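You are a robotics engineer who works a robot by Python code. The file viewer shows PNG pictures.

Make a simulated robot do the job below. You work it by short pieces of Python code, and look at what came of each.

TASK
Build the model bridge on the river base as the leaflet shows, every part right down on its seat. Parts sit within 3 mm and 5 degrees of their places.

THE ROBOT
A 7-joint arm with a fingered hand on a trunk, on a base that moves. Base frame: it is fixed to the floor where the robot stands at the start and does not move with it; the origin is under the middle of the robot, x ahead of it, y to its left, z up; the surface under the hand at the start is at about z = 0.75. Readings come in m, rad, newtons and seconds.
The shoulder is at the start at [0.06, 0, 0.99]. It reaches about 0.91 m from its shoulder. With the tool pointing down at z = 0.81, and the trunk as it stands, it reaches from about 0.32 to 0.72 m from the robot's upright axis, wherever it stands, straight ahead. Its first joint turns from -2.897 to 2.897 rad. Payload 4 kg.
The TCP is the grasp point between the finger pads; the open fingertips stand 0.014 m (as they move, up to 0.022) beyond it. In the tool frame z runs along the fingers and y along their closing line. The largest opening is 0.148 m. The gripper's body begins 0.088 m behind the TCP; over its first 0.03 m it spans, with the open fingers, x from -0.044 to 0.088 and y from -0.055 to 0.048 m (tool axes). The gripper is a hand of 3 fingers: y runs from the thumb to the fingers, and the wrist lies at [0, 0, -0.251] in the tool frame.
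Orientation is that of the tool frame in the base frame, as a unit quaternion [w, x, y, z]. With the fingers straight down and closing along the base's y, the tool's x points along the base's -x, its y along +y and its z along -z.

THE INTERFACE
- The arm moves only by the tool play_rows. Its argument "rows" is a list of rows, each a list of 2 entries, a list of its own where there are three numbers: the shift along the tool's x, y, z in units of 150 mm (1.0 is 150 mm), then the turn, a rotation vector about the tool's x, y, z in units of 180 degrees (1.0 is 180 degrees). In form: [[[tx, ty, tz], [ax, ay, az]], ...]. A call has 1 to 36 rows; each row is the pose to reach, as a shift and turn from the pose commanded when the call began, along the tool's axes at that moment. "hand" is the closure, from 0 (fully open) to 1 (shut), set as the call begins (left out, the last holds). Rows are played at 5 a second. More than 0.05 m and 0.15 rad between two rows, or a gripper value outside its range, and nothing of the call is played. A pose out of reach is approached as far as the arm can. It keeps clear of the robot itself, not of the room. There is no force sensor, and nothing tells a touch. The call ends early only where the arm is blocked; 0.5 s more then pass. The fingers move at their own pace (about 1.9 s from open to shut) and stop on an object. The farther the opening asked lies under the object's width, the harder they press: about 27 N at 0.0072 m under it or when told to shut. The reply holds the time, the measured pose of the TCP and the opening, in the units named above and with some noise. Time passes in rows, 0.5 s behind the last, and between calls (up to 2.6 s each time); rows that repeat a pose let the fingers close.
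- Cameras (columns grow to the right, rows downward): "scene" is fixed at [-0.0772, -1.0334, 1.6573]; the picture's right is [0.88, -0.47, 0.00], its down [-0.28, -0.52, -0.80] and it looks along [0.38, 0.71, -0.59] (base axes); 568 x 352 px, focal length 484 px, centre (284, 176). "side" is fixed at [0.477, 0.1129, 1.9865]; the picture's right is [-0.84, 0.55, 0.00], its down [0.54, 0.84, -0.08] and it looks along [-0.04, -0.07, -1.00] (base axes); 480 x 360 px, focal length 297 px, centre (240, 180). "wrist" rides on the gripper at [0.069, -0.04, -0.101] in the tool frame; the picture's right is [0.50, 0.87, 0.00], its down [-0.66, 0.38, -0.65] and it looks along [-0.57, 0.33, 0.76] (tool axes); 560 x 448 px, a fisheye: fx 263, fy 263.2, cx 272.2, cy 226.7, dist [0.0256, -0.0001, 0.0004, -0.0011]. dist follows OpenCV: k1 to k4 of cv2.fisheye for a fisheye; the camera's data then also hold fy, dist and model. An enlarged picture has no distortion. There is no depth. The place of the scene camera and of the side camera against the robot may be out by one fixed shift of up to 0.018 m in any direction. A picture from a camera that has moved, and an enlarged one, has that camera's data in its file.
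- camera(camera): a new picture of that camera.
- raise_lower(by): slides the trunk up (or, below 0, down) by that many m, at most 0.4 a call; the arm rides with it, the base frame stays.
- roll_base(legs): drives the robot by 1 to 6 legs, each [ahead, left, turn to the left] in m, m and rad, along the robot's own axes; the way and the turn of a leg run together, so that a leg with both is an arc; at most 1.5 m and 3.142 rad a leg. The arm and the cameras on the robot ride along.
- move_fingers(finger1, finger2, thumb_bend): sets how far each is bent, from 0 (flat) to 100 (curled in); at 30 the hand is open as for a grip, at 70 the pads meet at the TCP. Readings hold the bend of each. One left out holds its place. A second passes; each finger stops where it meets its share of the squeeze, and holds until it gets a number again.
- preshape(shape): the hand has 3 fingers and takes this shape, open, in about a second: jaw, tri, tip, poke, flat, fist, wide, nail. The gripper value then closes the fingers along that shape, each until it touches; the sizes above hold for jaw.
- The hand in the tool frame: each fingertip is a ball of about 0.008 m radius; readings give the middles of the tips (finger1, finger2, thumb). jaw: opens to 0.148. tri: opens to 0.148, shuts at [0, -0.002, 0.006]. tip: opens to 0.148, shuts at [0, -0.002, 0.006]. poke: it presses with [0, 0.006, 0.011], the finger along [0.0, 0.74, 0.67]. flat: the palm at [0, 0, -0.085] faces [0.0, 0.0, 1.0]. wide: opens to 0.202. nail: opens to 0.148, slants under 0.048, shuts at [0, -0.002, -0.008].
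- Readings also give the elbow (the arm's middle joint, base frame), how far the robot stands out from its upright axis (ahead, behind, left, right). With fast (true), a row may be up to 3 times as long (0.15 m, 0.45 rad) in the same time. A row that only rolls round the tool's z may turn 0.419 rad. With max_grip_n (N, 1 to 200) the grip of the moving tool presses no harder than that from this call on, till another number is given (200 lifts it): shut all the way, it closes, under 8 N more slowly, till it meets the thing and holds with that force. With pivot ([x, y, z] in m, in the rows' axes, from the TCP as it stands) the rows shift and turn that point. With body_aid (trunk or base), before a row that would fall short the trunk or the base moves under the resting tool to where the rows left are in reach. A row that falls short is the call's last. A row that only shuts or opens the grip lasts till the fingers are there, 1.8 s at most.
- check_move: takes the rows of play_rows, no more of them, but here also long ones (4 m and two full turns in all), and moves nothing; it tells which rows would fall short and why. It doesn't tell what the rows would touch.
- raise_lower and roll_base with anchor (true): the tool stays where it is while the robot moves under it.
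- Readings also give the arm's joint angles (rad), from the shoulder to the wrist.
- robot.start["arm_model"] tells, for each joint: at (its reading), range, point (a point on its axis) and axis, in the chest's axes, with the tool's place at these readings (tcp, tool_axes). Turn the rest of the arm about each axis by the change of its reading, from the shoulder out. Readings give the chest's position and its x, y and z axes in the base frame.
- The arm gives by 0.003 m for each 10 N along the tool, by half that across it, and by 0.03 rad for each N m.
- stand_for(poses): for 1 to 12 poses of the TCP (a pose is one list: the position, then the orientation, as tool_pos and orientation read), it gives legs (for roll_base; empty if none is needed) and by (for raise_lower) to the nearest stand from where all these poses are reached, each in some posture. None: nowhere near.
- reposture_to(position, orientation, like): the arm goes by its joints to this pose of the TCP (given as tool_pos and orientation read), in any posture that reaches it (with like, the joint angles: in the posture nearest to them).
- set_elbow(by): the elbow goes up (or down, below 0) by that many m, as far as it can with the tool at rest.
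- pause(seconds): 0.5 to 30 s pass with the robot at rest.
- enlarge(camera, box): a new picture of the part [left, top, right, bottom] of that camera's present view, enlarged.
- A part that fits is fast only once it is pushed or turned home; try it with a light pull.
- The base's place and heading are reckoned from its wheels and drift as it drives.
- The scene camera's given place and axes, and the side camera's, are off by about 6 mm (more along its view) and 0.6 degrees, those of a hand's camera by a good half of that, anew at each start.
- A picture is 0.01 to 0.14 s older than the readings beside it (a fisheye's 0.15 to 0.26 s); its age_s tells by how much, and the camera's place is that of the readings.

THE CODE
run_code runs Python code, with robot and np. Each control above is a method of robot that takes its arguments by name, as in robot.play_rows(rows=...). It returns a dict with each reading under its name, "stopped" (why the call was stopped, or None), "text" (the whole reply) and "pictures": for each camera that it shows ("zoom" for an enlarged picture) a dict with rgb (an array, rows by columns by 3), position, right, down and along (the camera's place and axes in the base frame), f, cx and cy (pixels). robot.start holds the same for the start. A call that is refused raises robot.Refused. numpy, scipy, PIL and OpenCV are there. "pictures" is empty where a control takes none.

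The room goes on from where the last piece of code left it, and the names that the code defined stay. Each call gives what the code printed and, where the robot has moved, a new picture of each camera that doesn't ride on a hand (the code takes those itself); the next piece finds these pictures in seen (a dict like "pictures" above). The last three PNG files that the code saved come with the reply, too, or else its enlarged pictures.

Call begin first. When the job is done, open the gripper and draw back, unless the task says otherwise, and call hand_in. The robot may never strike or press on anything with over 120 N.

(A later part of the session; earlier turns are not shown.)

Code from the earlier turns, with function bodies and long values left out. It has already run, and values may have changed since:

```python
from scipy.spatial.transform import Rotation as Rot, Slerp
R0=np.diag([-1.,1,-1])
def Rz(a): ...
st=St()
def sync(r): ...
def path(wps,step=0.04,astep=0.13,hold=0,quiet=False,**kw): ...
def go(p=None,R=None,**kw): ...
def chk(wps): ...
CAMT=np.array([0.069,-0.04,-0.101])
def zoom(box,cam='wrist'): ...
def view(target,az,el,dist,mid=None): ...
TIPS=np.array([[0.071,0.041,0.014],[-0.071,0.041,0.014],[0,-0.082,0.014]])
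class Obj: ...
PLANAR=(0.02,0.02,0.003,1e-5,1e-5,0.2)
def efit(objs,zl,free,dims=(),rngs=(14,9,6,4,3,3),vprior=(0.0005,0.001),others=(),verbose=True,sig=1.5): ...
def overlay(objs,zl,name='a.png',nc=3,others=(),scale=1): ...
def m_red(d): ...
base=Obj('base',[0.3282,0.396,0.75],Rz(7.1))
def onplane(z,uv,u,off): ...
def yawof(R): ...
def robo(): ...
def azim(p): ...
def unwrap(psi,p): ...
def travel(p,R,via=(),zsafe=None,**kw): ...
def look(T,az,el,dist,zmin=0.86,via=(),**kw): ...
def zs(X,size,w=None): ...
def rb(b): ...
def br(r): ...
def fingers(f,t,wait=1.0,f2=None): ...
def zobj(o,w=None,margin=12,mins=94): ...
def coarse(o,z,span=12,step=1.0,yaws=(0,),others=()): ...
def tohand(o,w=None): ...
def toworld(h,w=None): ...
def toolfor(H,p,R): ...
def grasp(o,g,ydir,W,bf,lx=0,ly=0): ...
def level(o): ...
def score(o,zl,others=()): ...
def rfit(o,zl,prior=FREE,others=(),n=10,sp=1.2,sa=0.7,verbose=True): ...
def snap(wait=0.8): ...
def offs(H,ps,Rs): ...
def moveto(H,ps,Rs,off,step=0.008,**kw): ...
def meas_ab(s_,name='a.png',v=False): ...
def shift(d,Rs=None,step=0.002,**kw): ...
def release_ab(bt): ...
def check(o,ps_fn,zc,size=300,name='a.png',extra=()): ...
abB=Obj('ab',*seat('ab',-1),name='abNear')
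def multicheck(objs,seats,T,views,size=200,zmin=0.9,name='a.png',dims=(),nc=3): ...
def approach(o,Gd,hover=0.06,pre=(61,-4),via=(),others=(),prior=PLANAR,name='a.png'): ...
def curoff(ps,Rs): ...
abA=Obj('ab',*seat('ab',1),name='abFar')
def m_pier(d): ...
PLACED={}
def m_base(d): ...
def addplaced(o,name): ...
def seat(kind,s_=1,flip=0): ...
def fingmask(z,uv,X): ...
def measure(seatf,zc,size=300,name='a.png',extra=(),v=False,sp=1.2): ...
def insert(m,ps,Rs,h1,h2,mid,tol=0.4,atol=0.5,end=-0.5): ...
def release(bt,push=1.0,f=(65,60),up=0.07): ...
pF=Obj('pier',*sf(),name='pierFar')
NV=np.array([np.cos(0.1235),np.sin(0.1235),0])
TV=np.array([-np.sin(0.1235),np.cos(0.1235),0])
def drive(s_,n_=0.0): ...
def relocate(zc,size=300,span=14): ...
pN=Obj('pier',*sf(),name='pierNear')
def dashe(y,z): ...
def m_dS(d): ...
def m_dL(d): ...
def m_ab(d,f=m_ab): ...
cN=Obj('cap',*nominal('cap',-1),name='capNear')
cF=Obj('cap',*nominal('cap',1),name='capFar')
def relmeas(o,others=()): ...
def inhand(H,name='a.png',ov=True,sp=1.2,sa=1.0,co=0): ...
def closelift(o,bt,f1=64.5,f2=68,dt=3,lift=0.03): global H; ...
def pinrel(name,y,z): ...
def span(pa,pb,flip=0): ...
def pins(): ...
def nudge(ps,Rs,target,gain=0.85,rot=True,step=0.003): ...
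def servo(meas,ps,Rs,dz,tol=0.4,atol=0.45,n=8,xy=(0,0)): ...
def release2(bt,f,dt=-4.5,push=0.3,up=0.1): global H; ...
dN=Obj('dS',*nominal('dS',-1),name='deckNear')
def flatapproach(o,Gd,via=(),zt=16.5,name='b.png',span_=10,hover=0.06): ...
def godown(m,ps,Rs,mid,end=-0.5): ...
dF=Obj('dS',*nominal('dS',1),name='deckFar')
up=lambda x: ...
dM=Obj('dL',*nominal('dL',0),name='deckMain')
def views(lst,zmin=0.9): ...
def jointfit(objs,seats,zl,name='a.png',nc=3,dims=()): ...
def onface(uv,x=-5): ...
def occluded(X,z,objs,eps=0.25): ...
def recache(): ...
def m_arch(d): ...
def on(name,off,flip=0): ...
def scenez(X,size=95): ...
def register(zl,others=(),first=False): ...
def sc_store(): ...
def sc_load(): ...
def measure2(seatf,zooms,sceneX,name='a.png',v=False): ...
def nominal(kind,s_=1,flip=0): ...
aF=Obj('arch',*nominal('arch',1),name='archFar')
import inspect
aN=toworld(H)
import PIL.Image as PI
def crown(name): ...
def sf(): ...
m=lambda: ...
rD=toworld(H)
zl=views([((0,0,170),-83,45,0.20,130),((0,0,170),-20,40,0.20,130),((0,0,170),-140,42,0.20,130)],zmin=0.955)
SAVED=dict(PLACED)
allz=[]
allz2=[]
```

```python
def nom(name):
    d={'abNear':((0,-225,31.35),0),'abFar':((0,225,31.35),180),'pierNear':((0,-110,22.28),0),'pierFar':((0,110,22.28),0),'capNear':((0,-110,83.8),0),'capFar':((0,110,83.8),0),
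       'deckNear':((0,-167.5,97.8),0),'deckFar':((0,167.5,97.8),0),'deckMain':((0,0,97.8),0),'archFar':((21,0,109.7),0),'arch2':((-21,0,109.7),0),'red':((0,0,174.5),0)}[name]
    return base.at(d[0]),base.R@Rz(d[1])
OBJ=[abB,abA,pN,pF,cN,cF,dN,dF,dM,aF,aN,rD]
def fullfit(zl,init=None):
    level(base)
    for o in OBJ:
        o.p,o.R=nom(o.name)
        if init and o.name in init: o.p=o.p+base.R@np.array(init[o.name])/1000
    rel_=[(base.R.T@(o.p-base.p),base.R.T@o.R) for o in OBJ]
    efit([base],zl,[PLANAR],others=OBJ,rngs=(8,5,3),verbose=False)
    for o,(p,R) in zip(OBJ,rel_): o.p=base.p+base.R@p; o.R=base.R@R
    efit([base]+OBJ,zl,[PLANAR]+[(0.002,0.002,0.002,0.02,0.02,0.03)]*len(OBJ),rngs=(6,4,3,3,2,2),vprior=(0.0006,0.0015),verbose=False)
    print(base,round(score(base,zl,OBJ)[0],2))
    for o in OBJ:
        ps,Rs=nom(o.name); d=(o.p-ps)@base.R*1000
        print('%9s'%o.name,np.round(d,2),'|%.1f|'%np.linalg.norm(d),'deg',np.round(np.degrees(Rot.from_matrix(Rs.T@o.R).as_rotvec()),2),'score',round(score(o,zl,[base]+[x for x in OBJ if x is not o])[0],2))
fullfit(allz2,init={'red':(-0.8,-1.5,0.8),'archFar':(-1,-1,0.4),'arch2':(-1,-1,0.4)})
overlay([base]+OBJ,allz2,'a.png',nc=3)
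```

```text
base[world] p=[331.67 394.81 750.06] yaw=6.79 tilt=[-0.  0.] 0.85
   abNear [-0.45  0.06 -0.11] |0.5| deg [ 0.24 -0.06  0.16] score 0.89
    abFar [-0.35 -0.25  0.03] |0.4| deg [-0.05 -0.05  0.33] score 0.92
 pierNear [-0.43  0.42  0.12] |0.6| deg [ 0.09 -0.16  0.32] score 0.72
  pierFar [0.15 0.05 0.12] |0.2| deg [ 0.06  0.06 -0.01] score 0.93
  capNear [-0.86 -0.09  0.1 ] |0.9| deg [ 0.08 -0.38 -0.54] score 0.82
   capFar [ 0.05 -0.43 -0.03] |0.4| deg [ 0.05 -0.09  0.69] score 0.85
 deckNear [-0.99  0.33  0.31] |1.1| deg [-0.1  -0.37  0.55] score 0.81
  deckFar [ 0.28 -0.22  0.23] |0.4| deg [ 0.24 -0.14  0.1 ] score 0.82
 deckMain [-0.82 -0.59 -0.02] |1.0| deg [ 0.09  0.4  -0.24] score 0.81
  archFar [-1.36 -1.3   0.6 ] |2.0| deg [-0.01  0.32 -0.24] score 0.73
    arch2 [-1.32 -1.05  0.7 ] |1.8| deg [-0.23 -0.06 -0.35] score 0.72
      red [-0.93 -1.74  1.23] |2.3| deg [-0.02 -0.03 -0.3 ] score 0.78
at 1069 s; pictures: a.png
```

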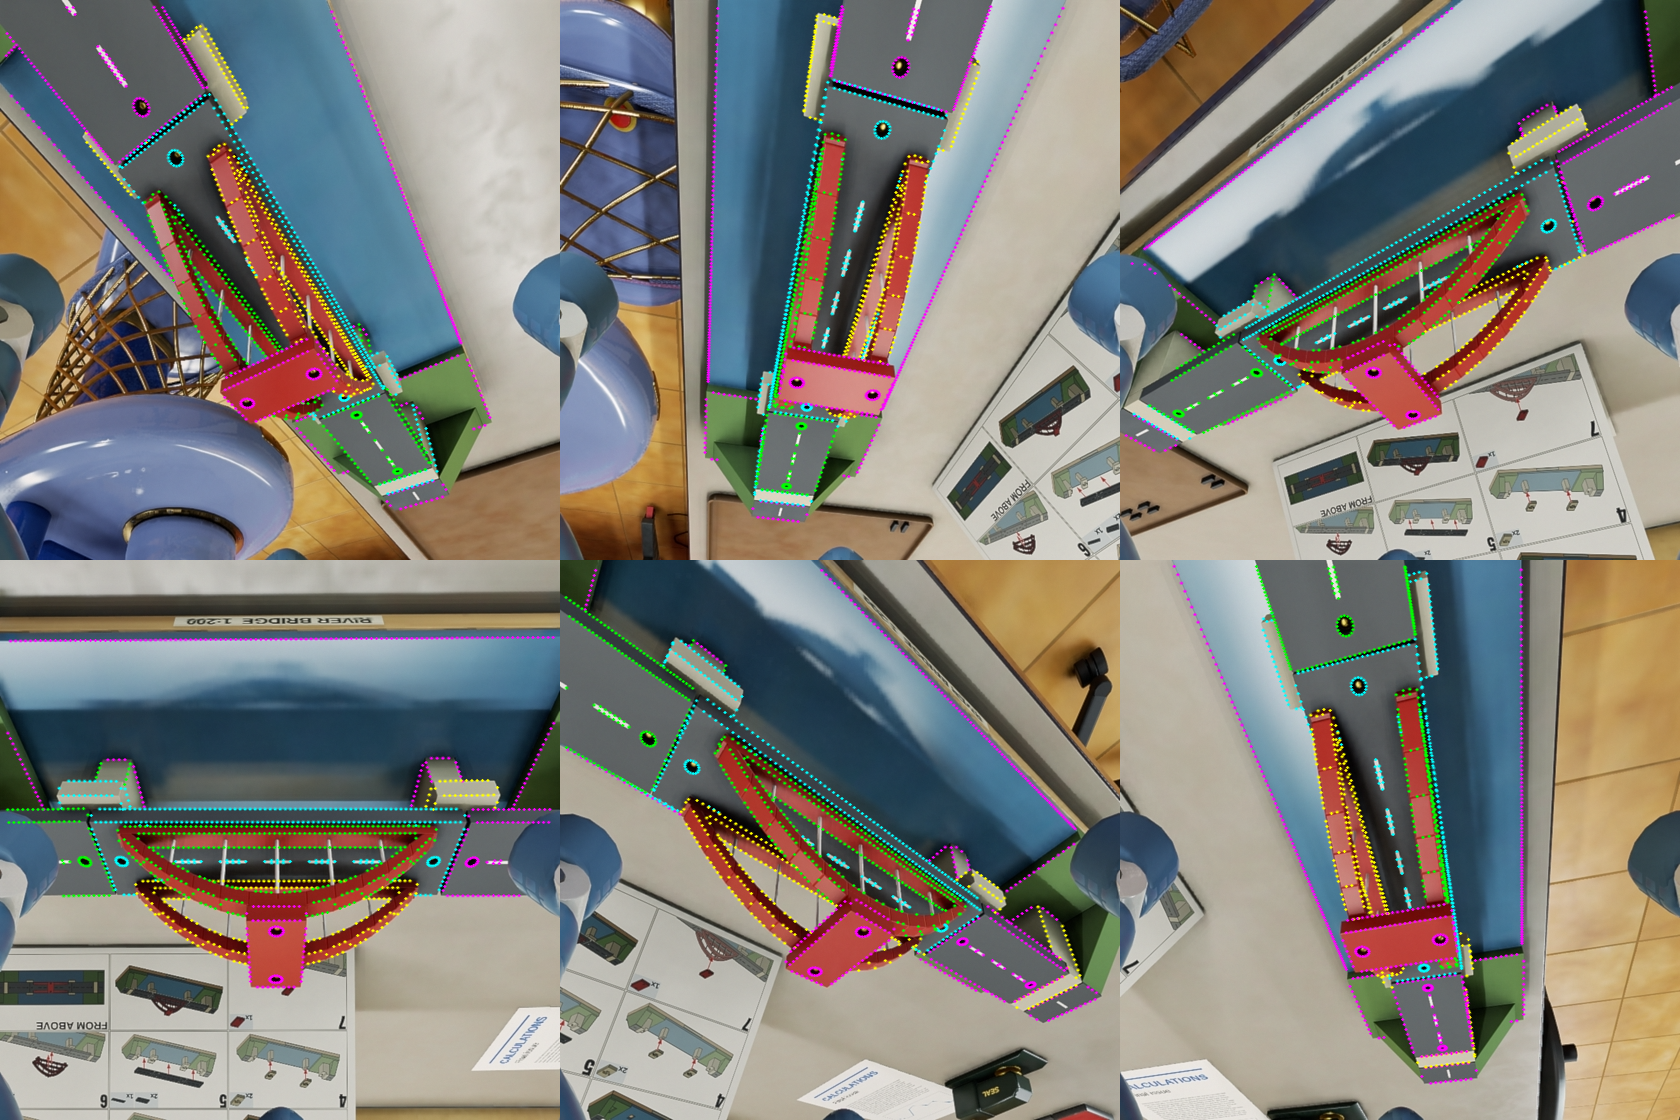

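```python
T=base.at((0,0,175))
for az,el,dd in [(-83,6,0.27),(-60,6,0.27),(97,6,0.27),(120,8,0.27)]:
    p,R=view(T,az,el,dd); tips=p+TIPS@R.T; cam=p+R@CAMT; wr=p+R@np.array([0,0,-0.251])
    f=lambda X:np.round((np.atleast_2d(X)-base.p)@base.R*1000).tolist()
    print(az,'tcp',f(p),'tips',f(tips),'cam',f(cam),'wrist',f(wr))
p1,R1=view(T,-83,45,0.27); p2,R2=view(T,-83,6,0.27)
print(TIPS)
```

```text
-83 tcp [[-0.0, 141.0, 222.0]] tips [[71.0, 150.0, 179.0], [-0.0, 88.0, 286.0], [-71.0, 149.0, 179.0]] cam [[-1.0, 269.0, 203.0]] wrist [[-1.0, 359.0, 347.0]]
-60 tcp [[-56.0, 130.0, 222.0]] tips [[6.0, 165.0, 179.0], [-35.0, 81.0, 286.0], [-124.0, 110.0, 179.0]] cam [[-106.0, 247.0, 203.0]] wrist [[-141.0, 330.0, 347.0]]
97 tcp [[0.0, -141.0, 222.0]] tips [[-71.0, -150.0, 179.0], [0.0, -88.0, 286.0], [71.0, -149.0, 179.0]] cam [[1.0, -269.0, 203.0]] wrist [[1.0, -359.0, 347.0]]
120 tcp [[55.0, -128.0, 227.0]] tips [[-7.0, -165.0, 185.0], [33.0, -77.0, 289.0], [124.0, -109.0, 185.0]] cam [[105.0, -246.0, 213.0]] wrist [[139.0, -324.0, 360.0]]
[[ 0.071  0.041  0.014]
 [-0.071  0.041  0.014]
 [ 0.    -0.082  0.014]]
at 1069 s; pictures: none, as the robot has not moved
```

```python
w=look(T,-83,45,0.30,zmin=0.97)
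p,R=view(T,-83,25,0.28); p2,R2=view(T,-83,6,0.27)
r=chk([(p,R),(p2,R2)])
if 'every row is in reach' in r['text']:
    r=path([(p,R),(p2,R2)],step=0.015); print(r['joint angles'])
    w=snap(); za=zs(base.at((0,15,175)),76); zb=zs(base.at((0,92,115)),130)
    up=lambda z,s:np.array(PI.fromarray(z['rgb']).rotate(180).resize((s,s),PI.LANCZOS))
    PI.fromarray(np.hstack([up(za,900),up(zb,900)])).save('b.png')
```

```text
look -83 45 0.3 [0.319 0.496 1.071] None [-1.183, 0.737, -0.541, 0.73, 0.084, 2.005, 1.258]
would fall short: row 1, 2 (row 1: joint 6 at its end (1 is at the shoulder); short by 0.053 m and 0.314 rad; no clear posture reaches the last pose from here; it does with the base 0.071 m ahead and 0.071 to the left and the trunk moved by 0.15; with body_aid the robot looks for a place from which the rows are in reach)
fingertips at the last pose, as now bent (base frame): [[0.377, 0.556, 0.937], [0.321, 0.494, 1.031], [0.252, 0.541, 0.937]]
at 1075 s; pictures: scene, side
```

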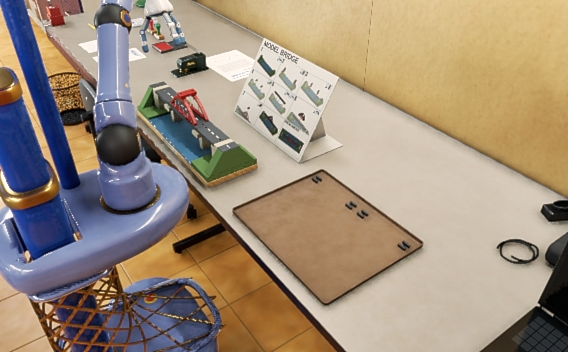

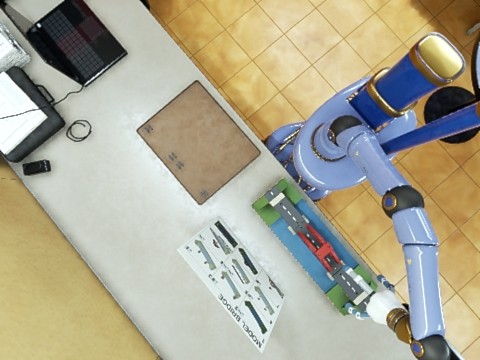

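```python
w=look(T,0,60,0.30,zmin=0.97)
w=look(T,97,45,0.30,zmin=0.97)
p,R=view(T,97,25,0.28); p2,R2=view(T,97,6,0.27)
r=chk([(p,R),(p2,R2)])
```

```text
look 0 60 0.3 [0.272 0.395 1.093] None [-1.295, 0.002, -0.41, 1.627, -0.091, 1.454, -0.03]
look 97 45 0.3 [0.344 0.294 1.071] None [-1.562, -0.297, -1.072, 1.857, 0.066, 1.255, -2.157]
every row is in reach
fingertips at the last pose, as now bent (base frame): [[0.289, 0.233, 0.938], [0.345, 0.295, 1.031], [0.414, 0.249, 0.937]]
at 1083 s; pictures: scene, side
```

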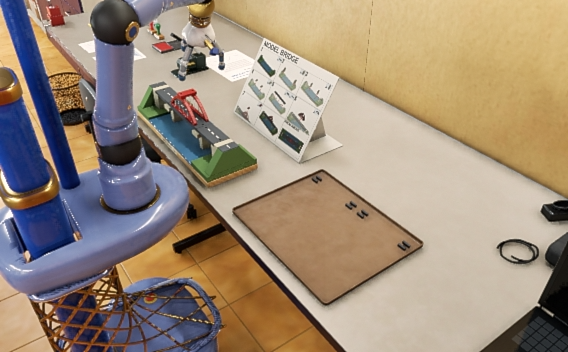

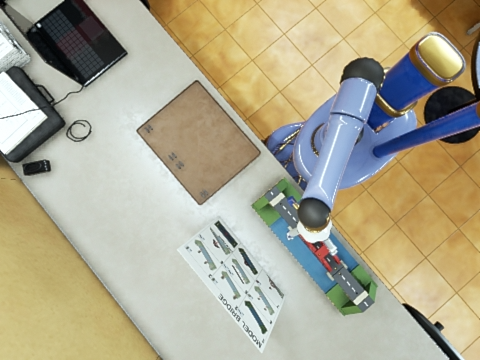

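```python
r=path([(p,R),(p2,R2)],step=0.012); print(r['joint angles'])
w=snap(); za=zs(base.at((0,-15,175)),76); zb=zs(base.at((0,-92,110)),130)
up=lambda z,s:np.array(PI.fromarray(z['rgb']).rotate(180).resize((s,s),PI.LANCZOS))
PI.fromarray(np.hstack([up(za,900),up(zb,900)])).save('b.png')
```

```text
t 1086.0 pos [0.3508 0.253  0.9721] err mm [ 2.1 -1.7  0.2] rot err deg [-0.06  0.2   0.13] w 0.1111 bend [35.0, 35.0, 35.0] stopped None
[-1.658, -0.941, -1.504, 2.255, 0.138, 0.815, -2.597]
at 1087 s; pictures: scene, side, b.png
```

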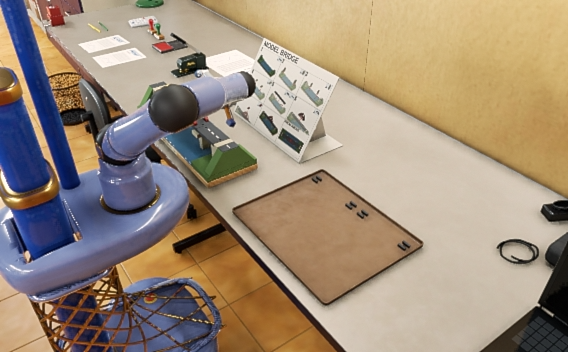

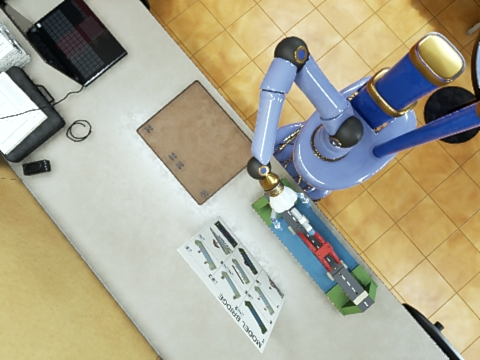

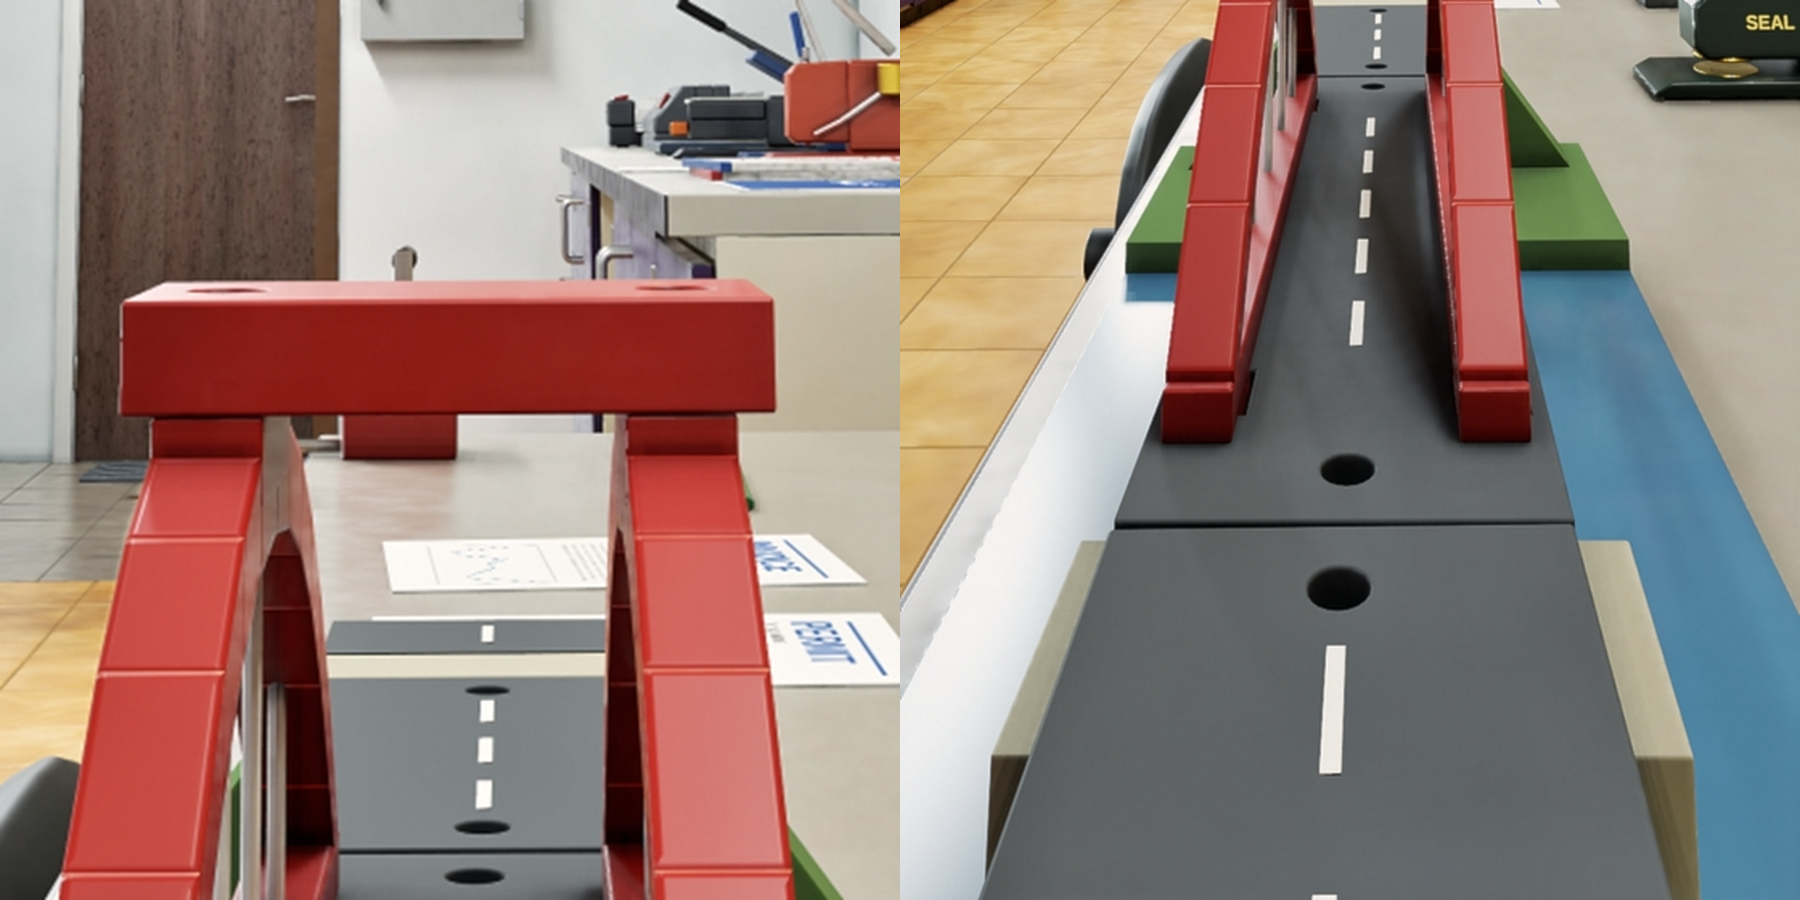

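```python
p3,R3=view(T,97,45,0.30)
r=path([(p,R),(p3,R3)],step=0.015,quiet=True)
q=NV*0.42+TV*0.12; q[2]=1.10
r=travel(q,Rz(-15)@R0,step=0.025); print(r['joint angles'])
Lf=NV*0.64+TV*0.20; Lf[2]=0.86
pv,Rv=view(Lf,12,40,0.36); print(pv,pv@NV,(pv+TIPS@Rv.T)@NV,(pv+TIPS@Rv.T)[:,2])
r=chk([(pv,Rv)])
```

```text
t 1091.7 pos [0.4023 0.1716 1.098 ] err mm [ 0.3  0.8 -2. ] rot err deg [ 0.13  0.1  -0.17] w 0.1111 bend [35.0, 35.0, 35.0] stopped None
[-1.051, 0.002, -0.946, 1.607, 0.005, 1.536, -1.084]
[0.4541 0.2442 1.0356] 0.48076118543565005 [0.4441 0.5603 0.4563] [1.005  1.0589 1.005 ]
every row is in reach
fingertips at the last pose, as now bent (base frame): [[0.411, 0.299, 1.012], [0.519, 0.258, 1.059], [0.437, 0.176, 1.012]]
at 1092 s; pictures: scene, side
```

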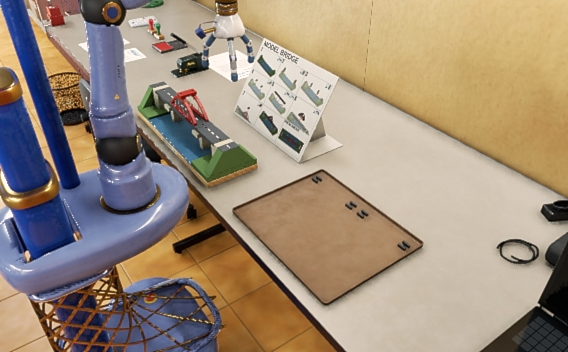

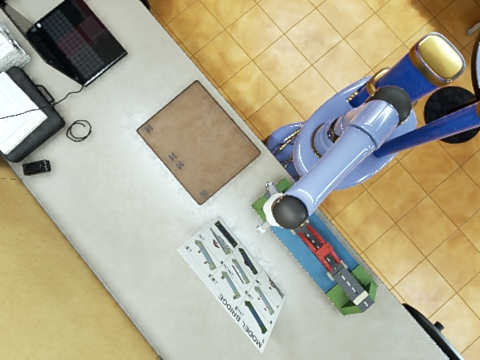

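```python
r=travel(pv,Rv,step=0.02,quiet=True)
w=snap(); zL=zs(Lf+[0,0,-0.02],230)
PI.fromarray(zL['rgb']).rotate(180).resize((1000,1000),PI.LANCZOS).save('a.png')
Lb=NV*0.605+TV*0.19; Lb[2]=0.79
zL2=zs(Lb,150); PI.fromarray(zL2['rgb']).rotate(180).resize((1000,1000),PI.LANCZOS).save('c.png')
q=NV*0.42+TV*(-0.08); q[2]=1.08
r=travel(q,Rz(-15)@R0,step=0.025,quiet=True)
r=robot.play_rows(rows=[[[0,0,0],[0,0,0]]]*5,hand=0.0); sync(r); print(r['text'])
r=robot.pause(seconds=3); sync(r)
z1=zoom([120,60,280,200],'scene'); z2=zoom([240,170,390,320],'side')
a=PI.fromarray(z1['rgb']); b=PI.fromarray(z2['rgb'])
PI.fromarray(np.hstack([np.array(a.resize((914,800),PI.LANCZOS)),np.array(b.resize((800,800),PI.LANCZOS))])).save('b.png')
```

```text
clock: 1097.9
tool_pos: [0.4255, -0.0287, 1.0771]
orientation: [-0.001, 0.132, 0.991, -0.002]
width: 0.1477
shape: jaw
bend: [30.0, 30.0, 30.0]
fingertips: [[0.0714, 0.041, 0.0051], [-0.0709, 0.0408, 0.0048], [0.0, -0.0819, 0.0054]]
joint angles: [-0.654, 0.253, -1.302, 1.562, 0.241, 1.515, -1.843]
elbow: [0.144, 0.1316, 1.3109]
joints allow a turn about the tool's z of: [5.411, -1.222]
trunk travel left (down, up): [-0.423, 0.167]
robot x, y, heading: [-0.0095, 0.0824, 0.117]
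stands out: [0.51, 0.296, 0.333, 0.312]
chest position: [-0.0094, 0.083, 0.9875]
chest axes: [[0.9931, 0.1175, 0.0], [-0.1175, 0.9931, 0.0], [0.0, 0.0, 1.0]]
at 1101 s; pictures: scene, side, a.png, c.png, b.png
```

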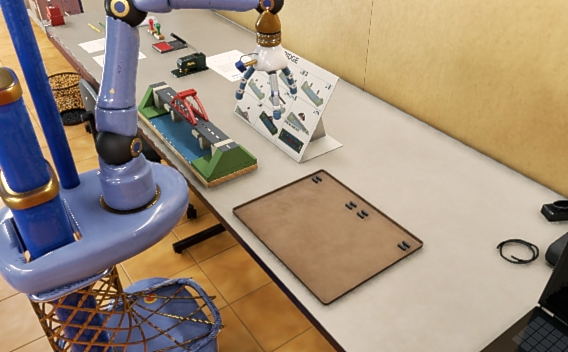

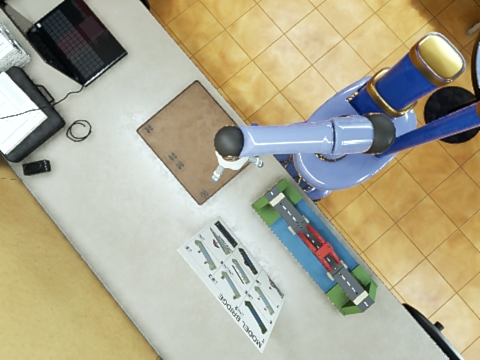

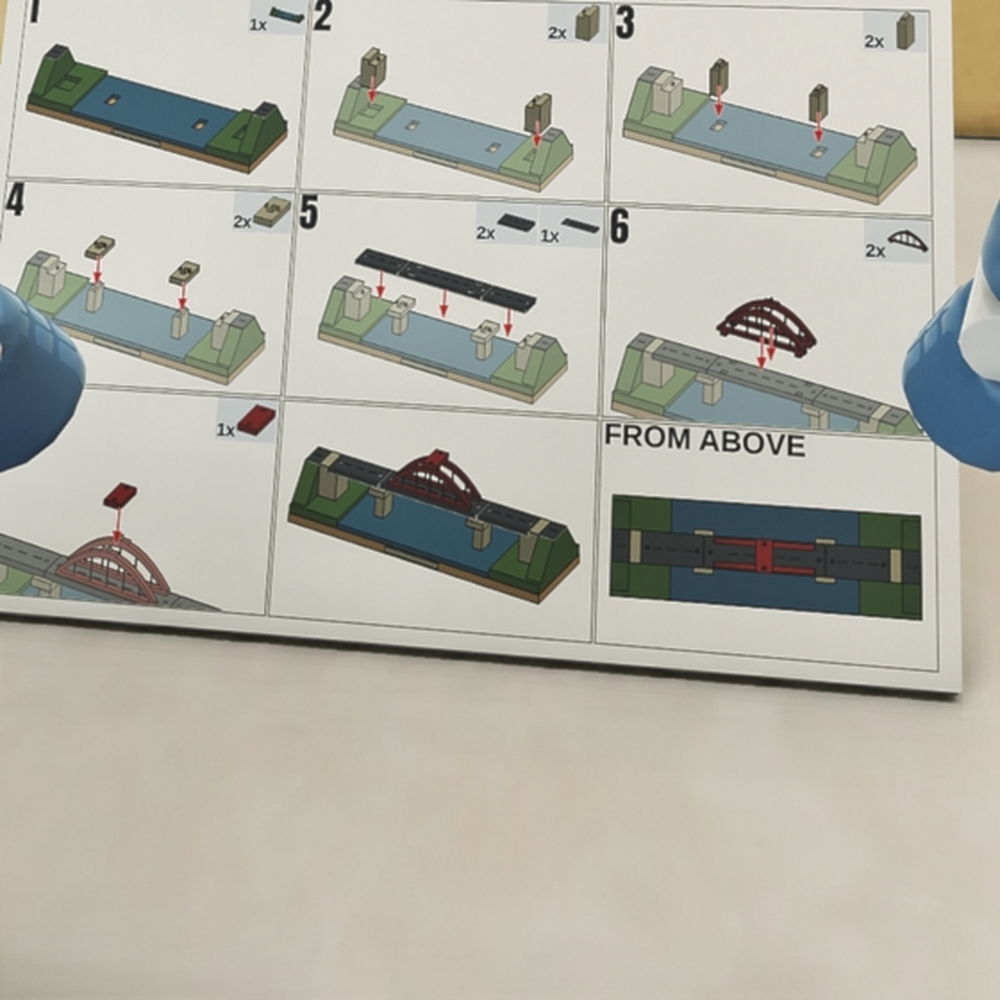

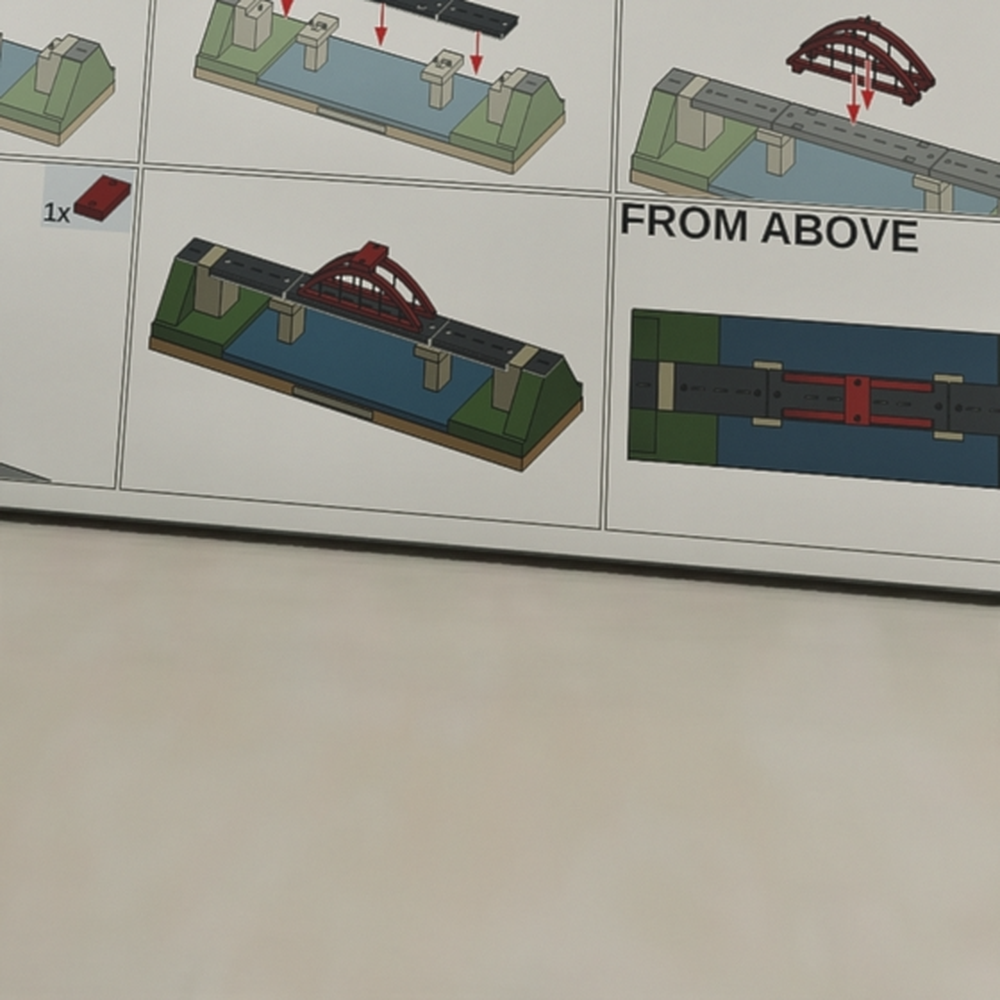

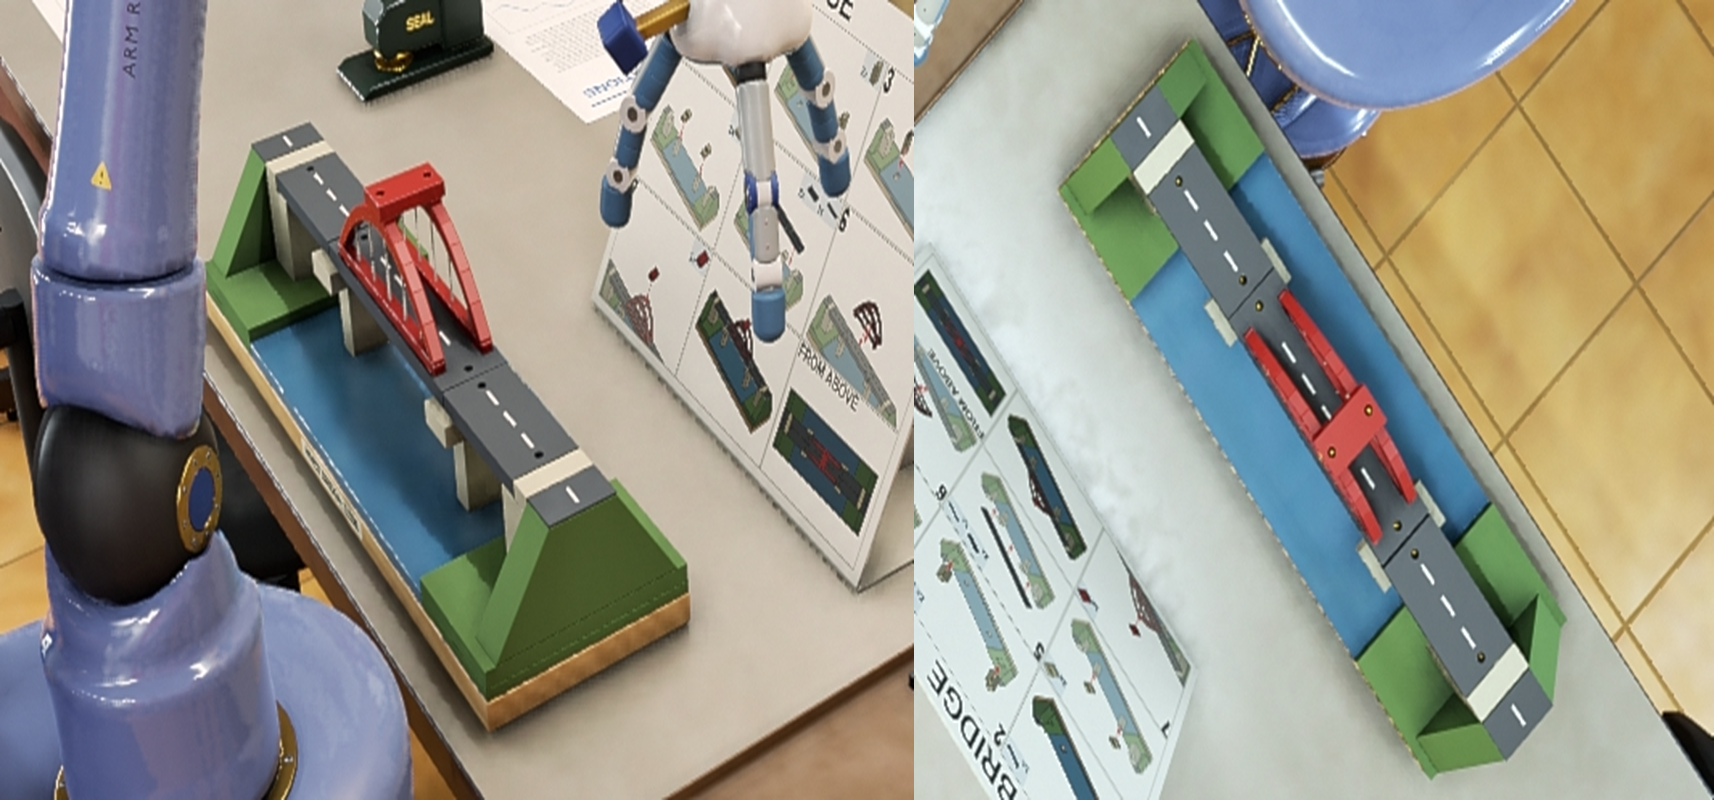

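Request:
hand_in()

```text
Handed in.
```

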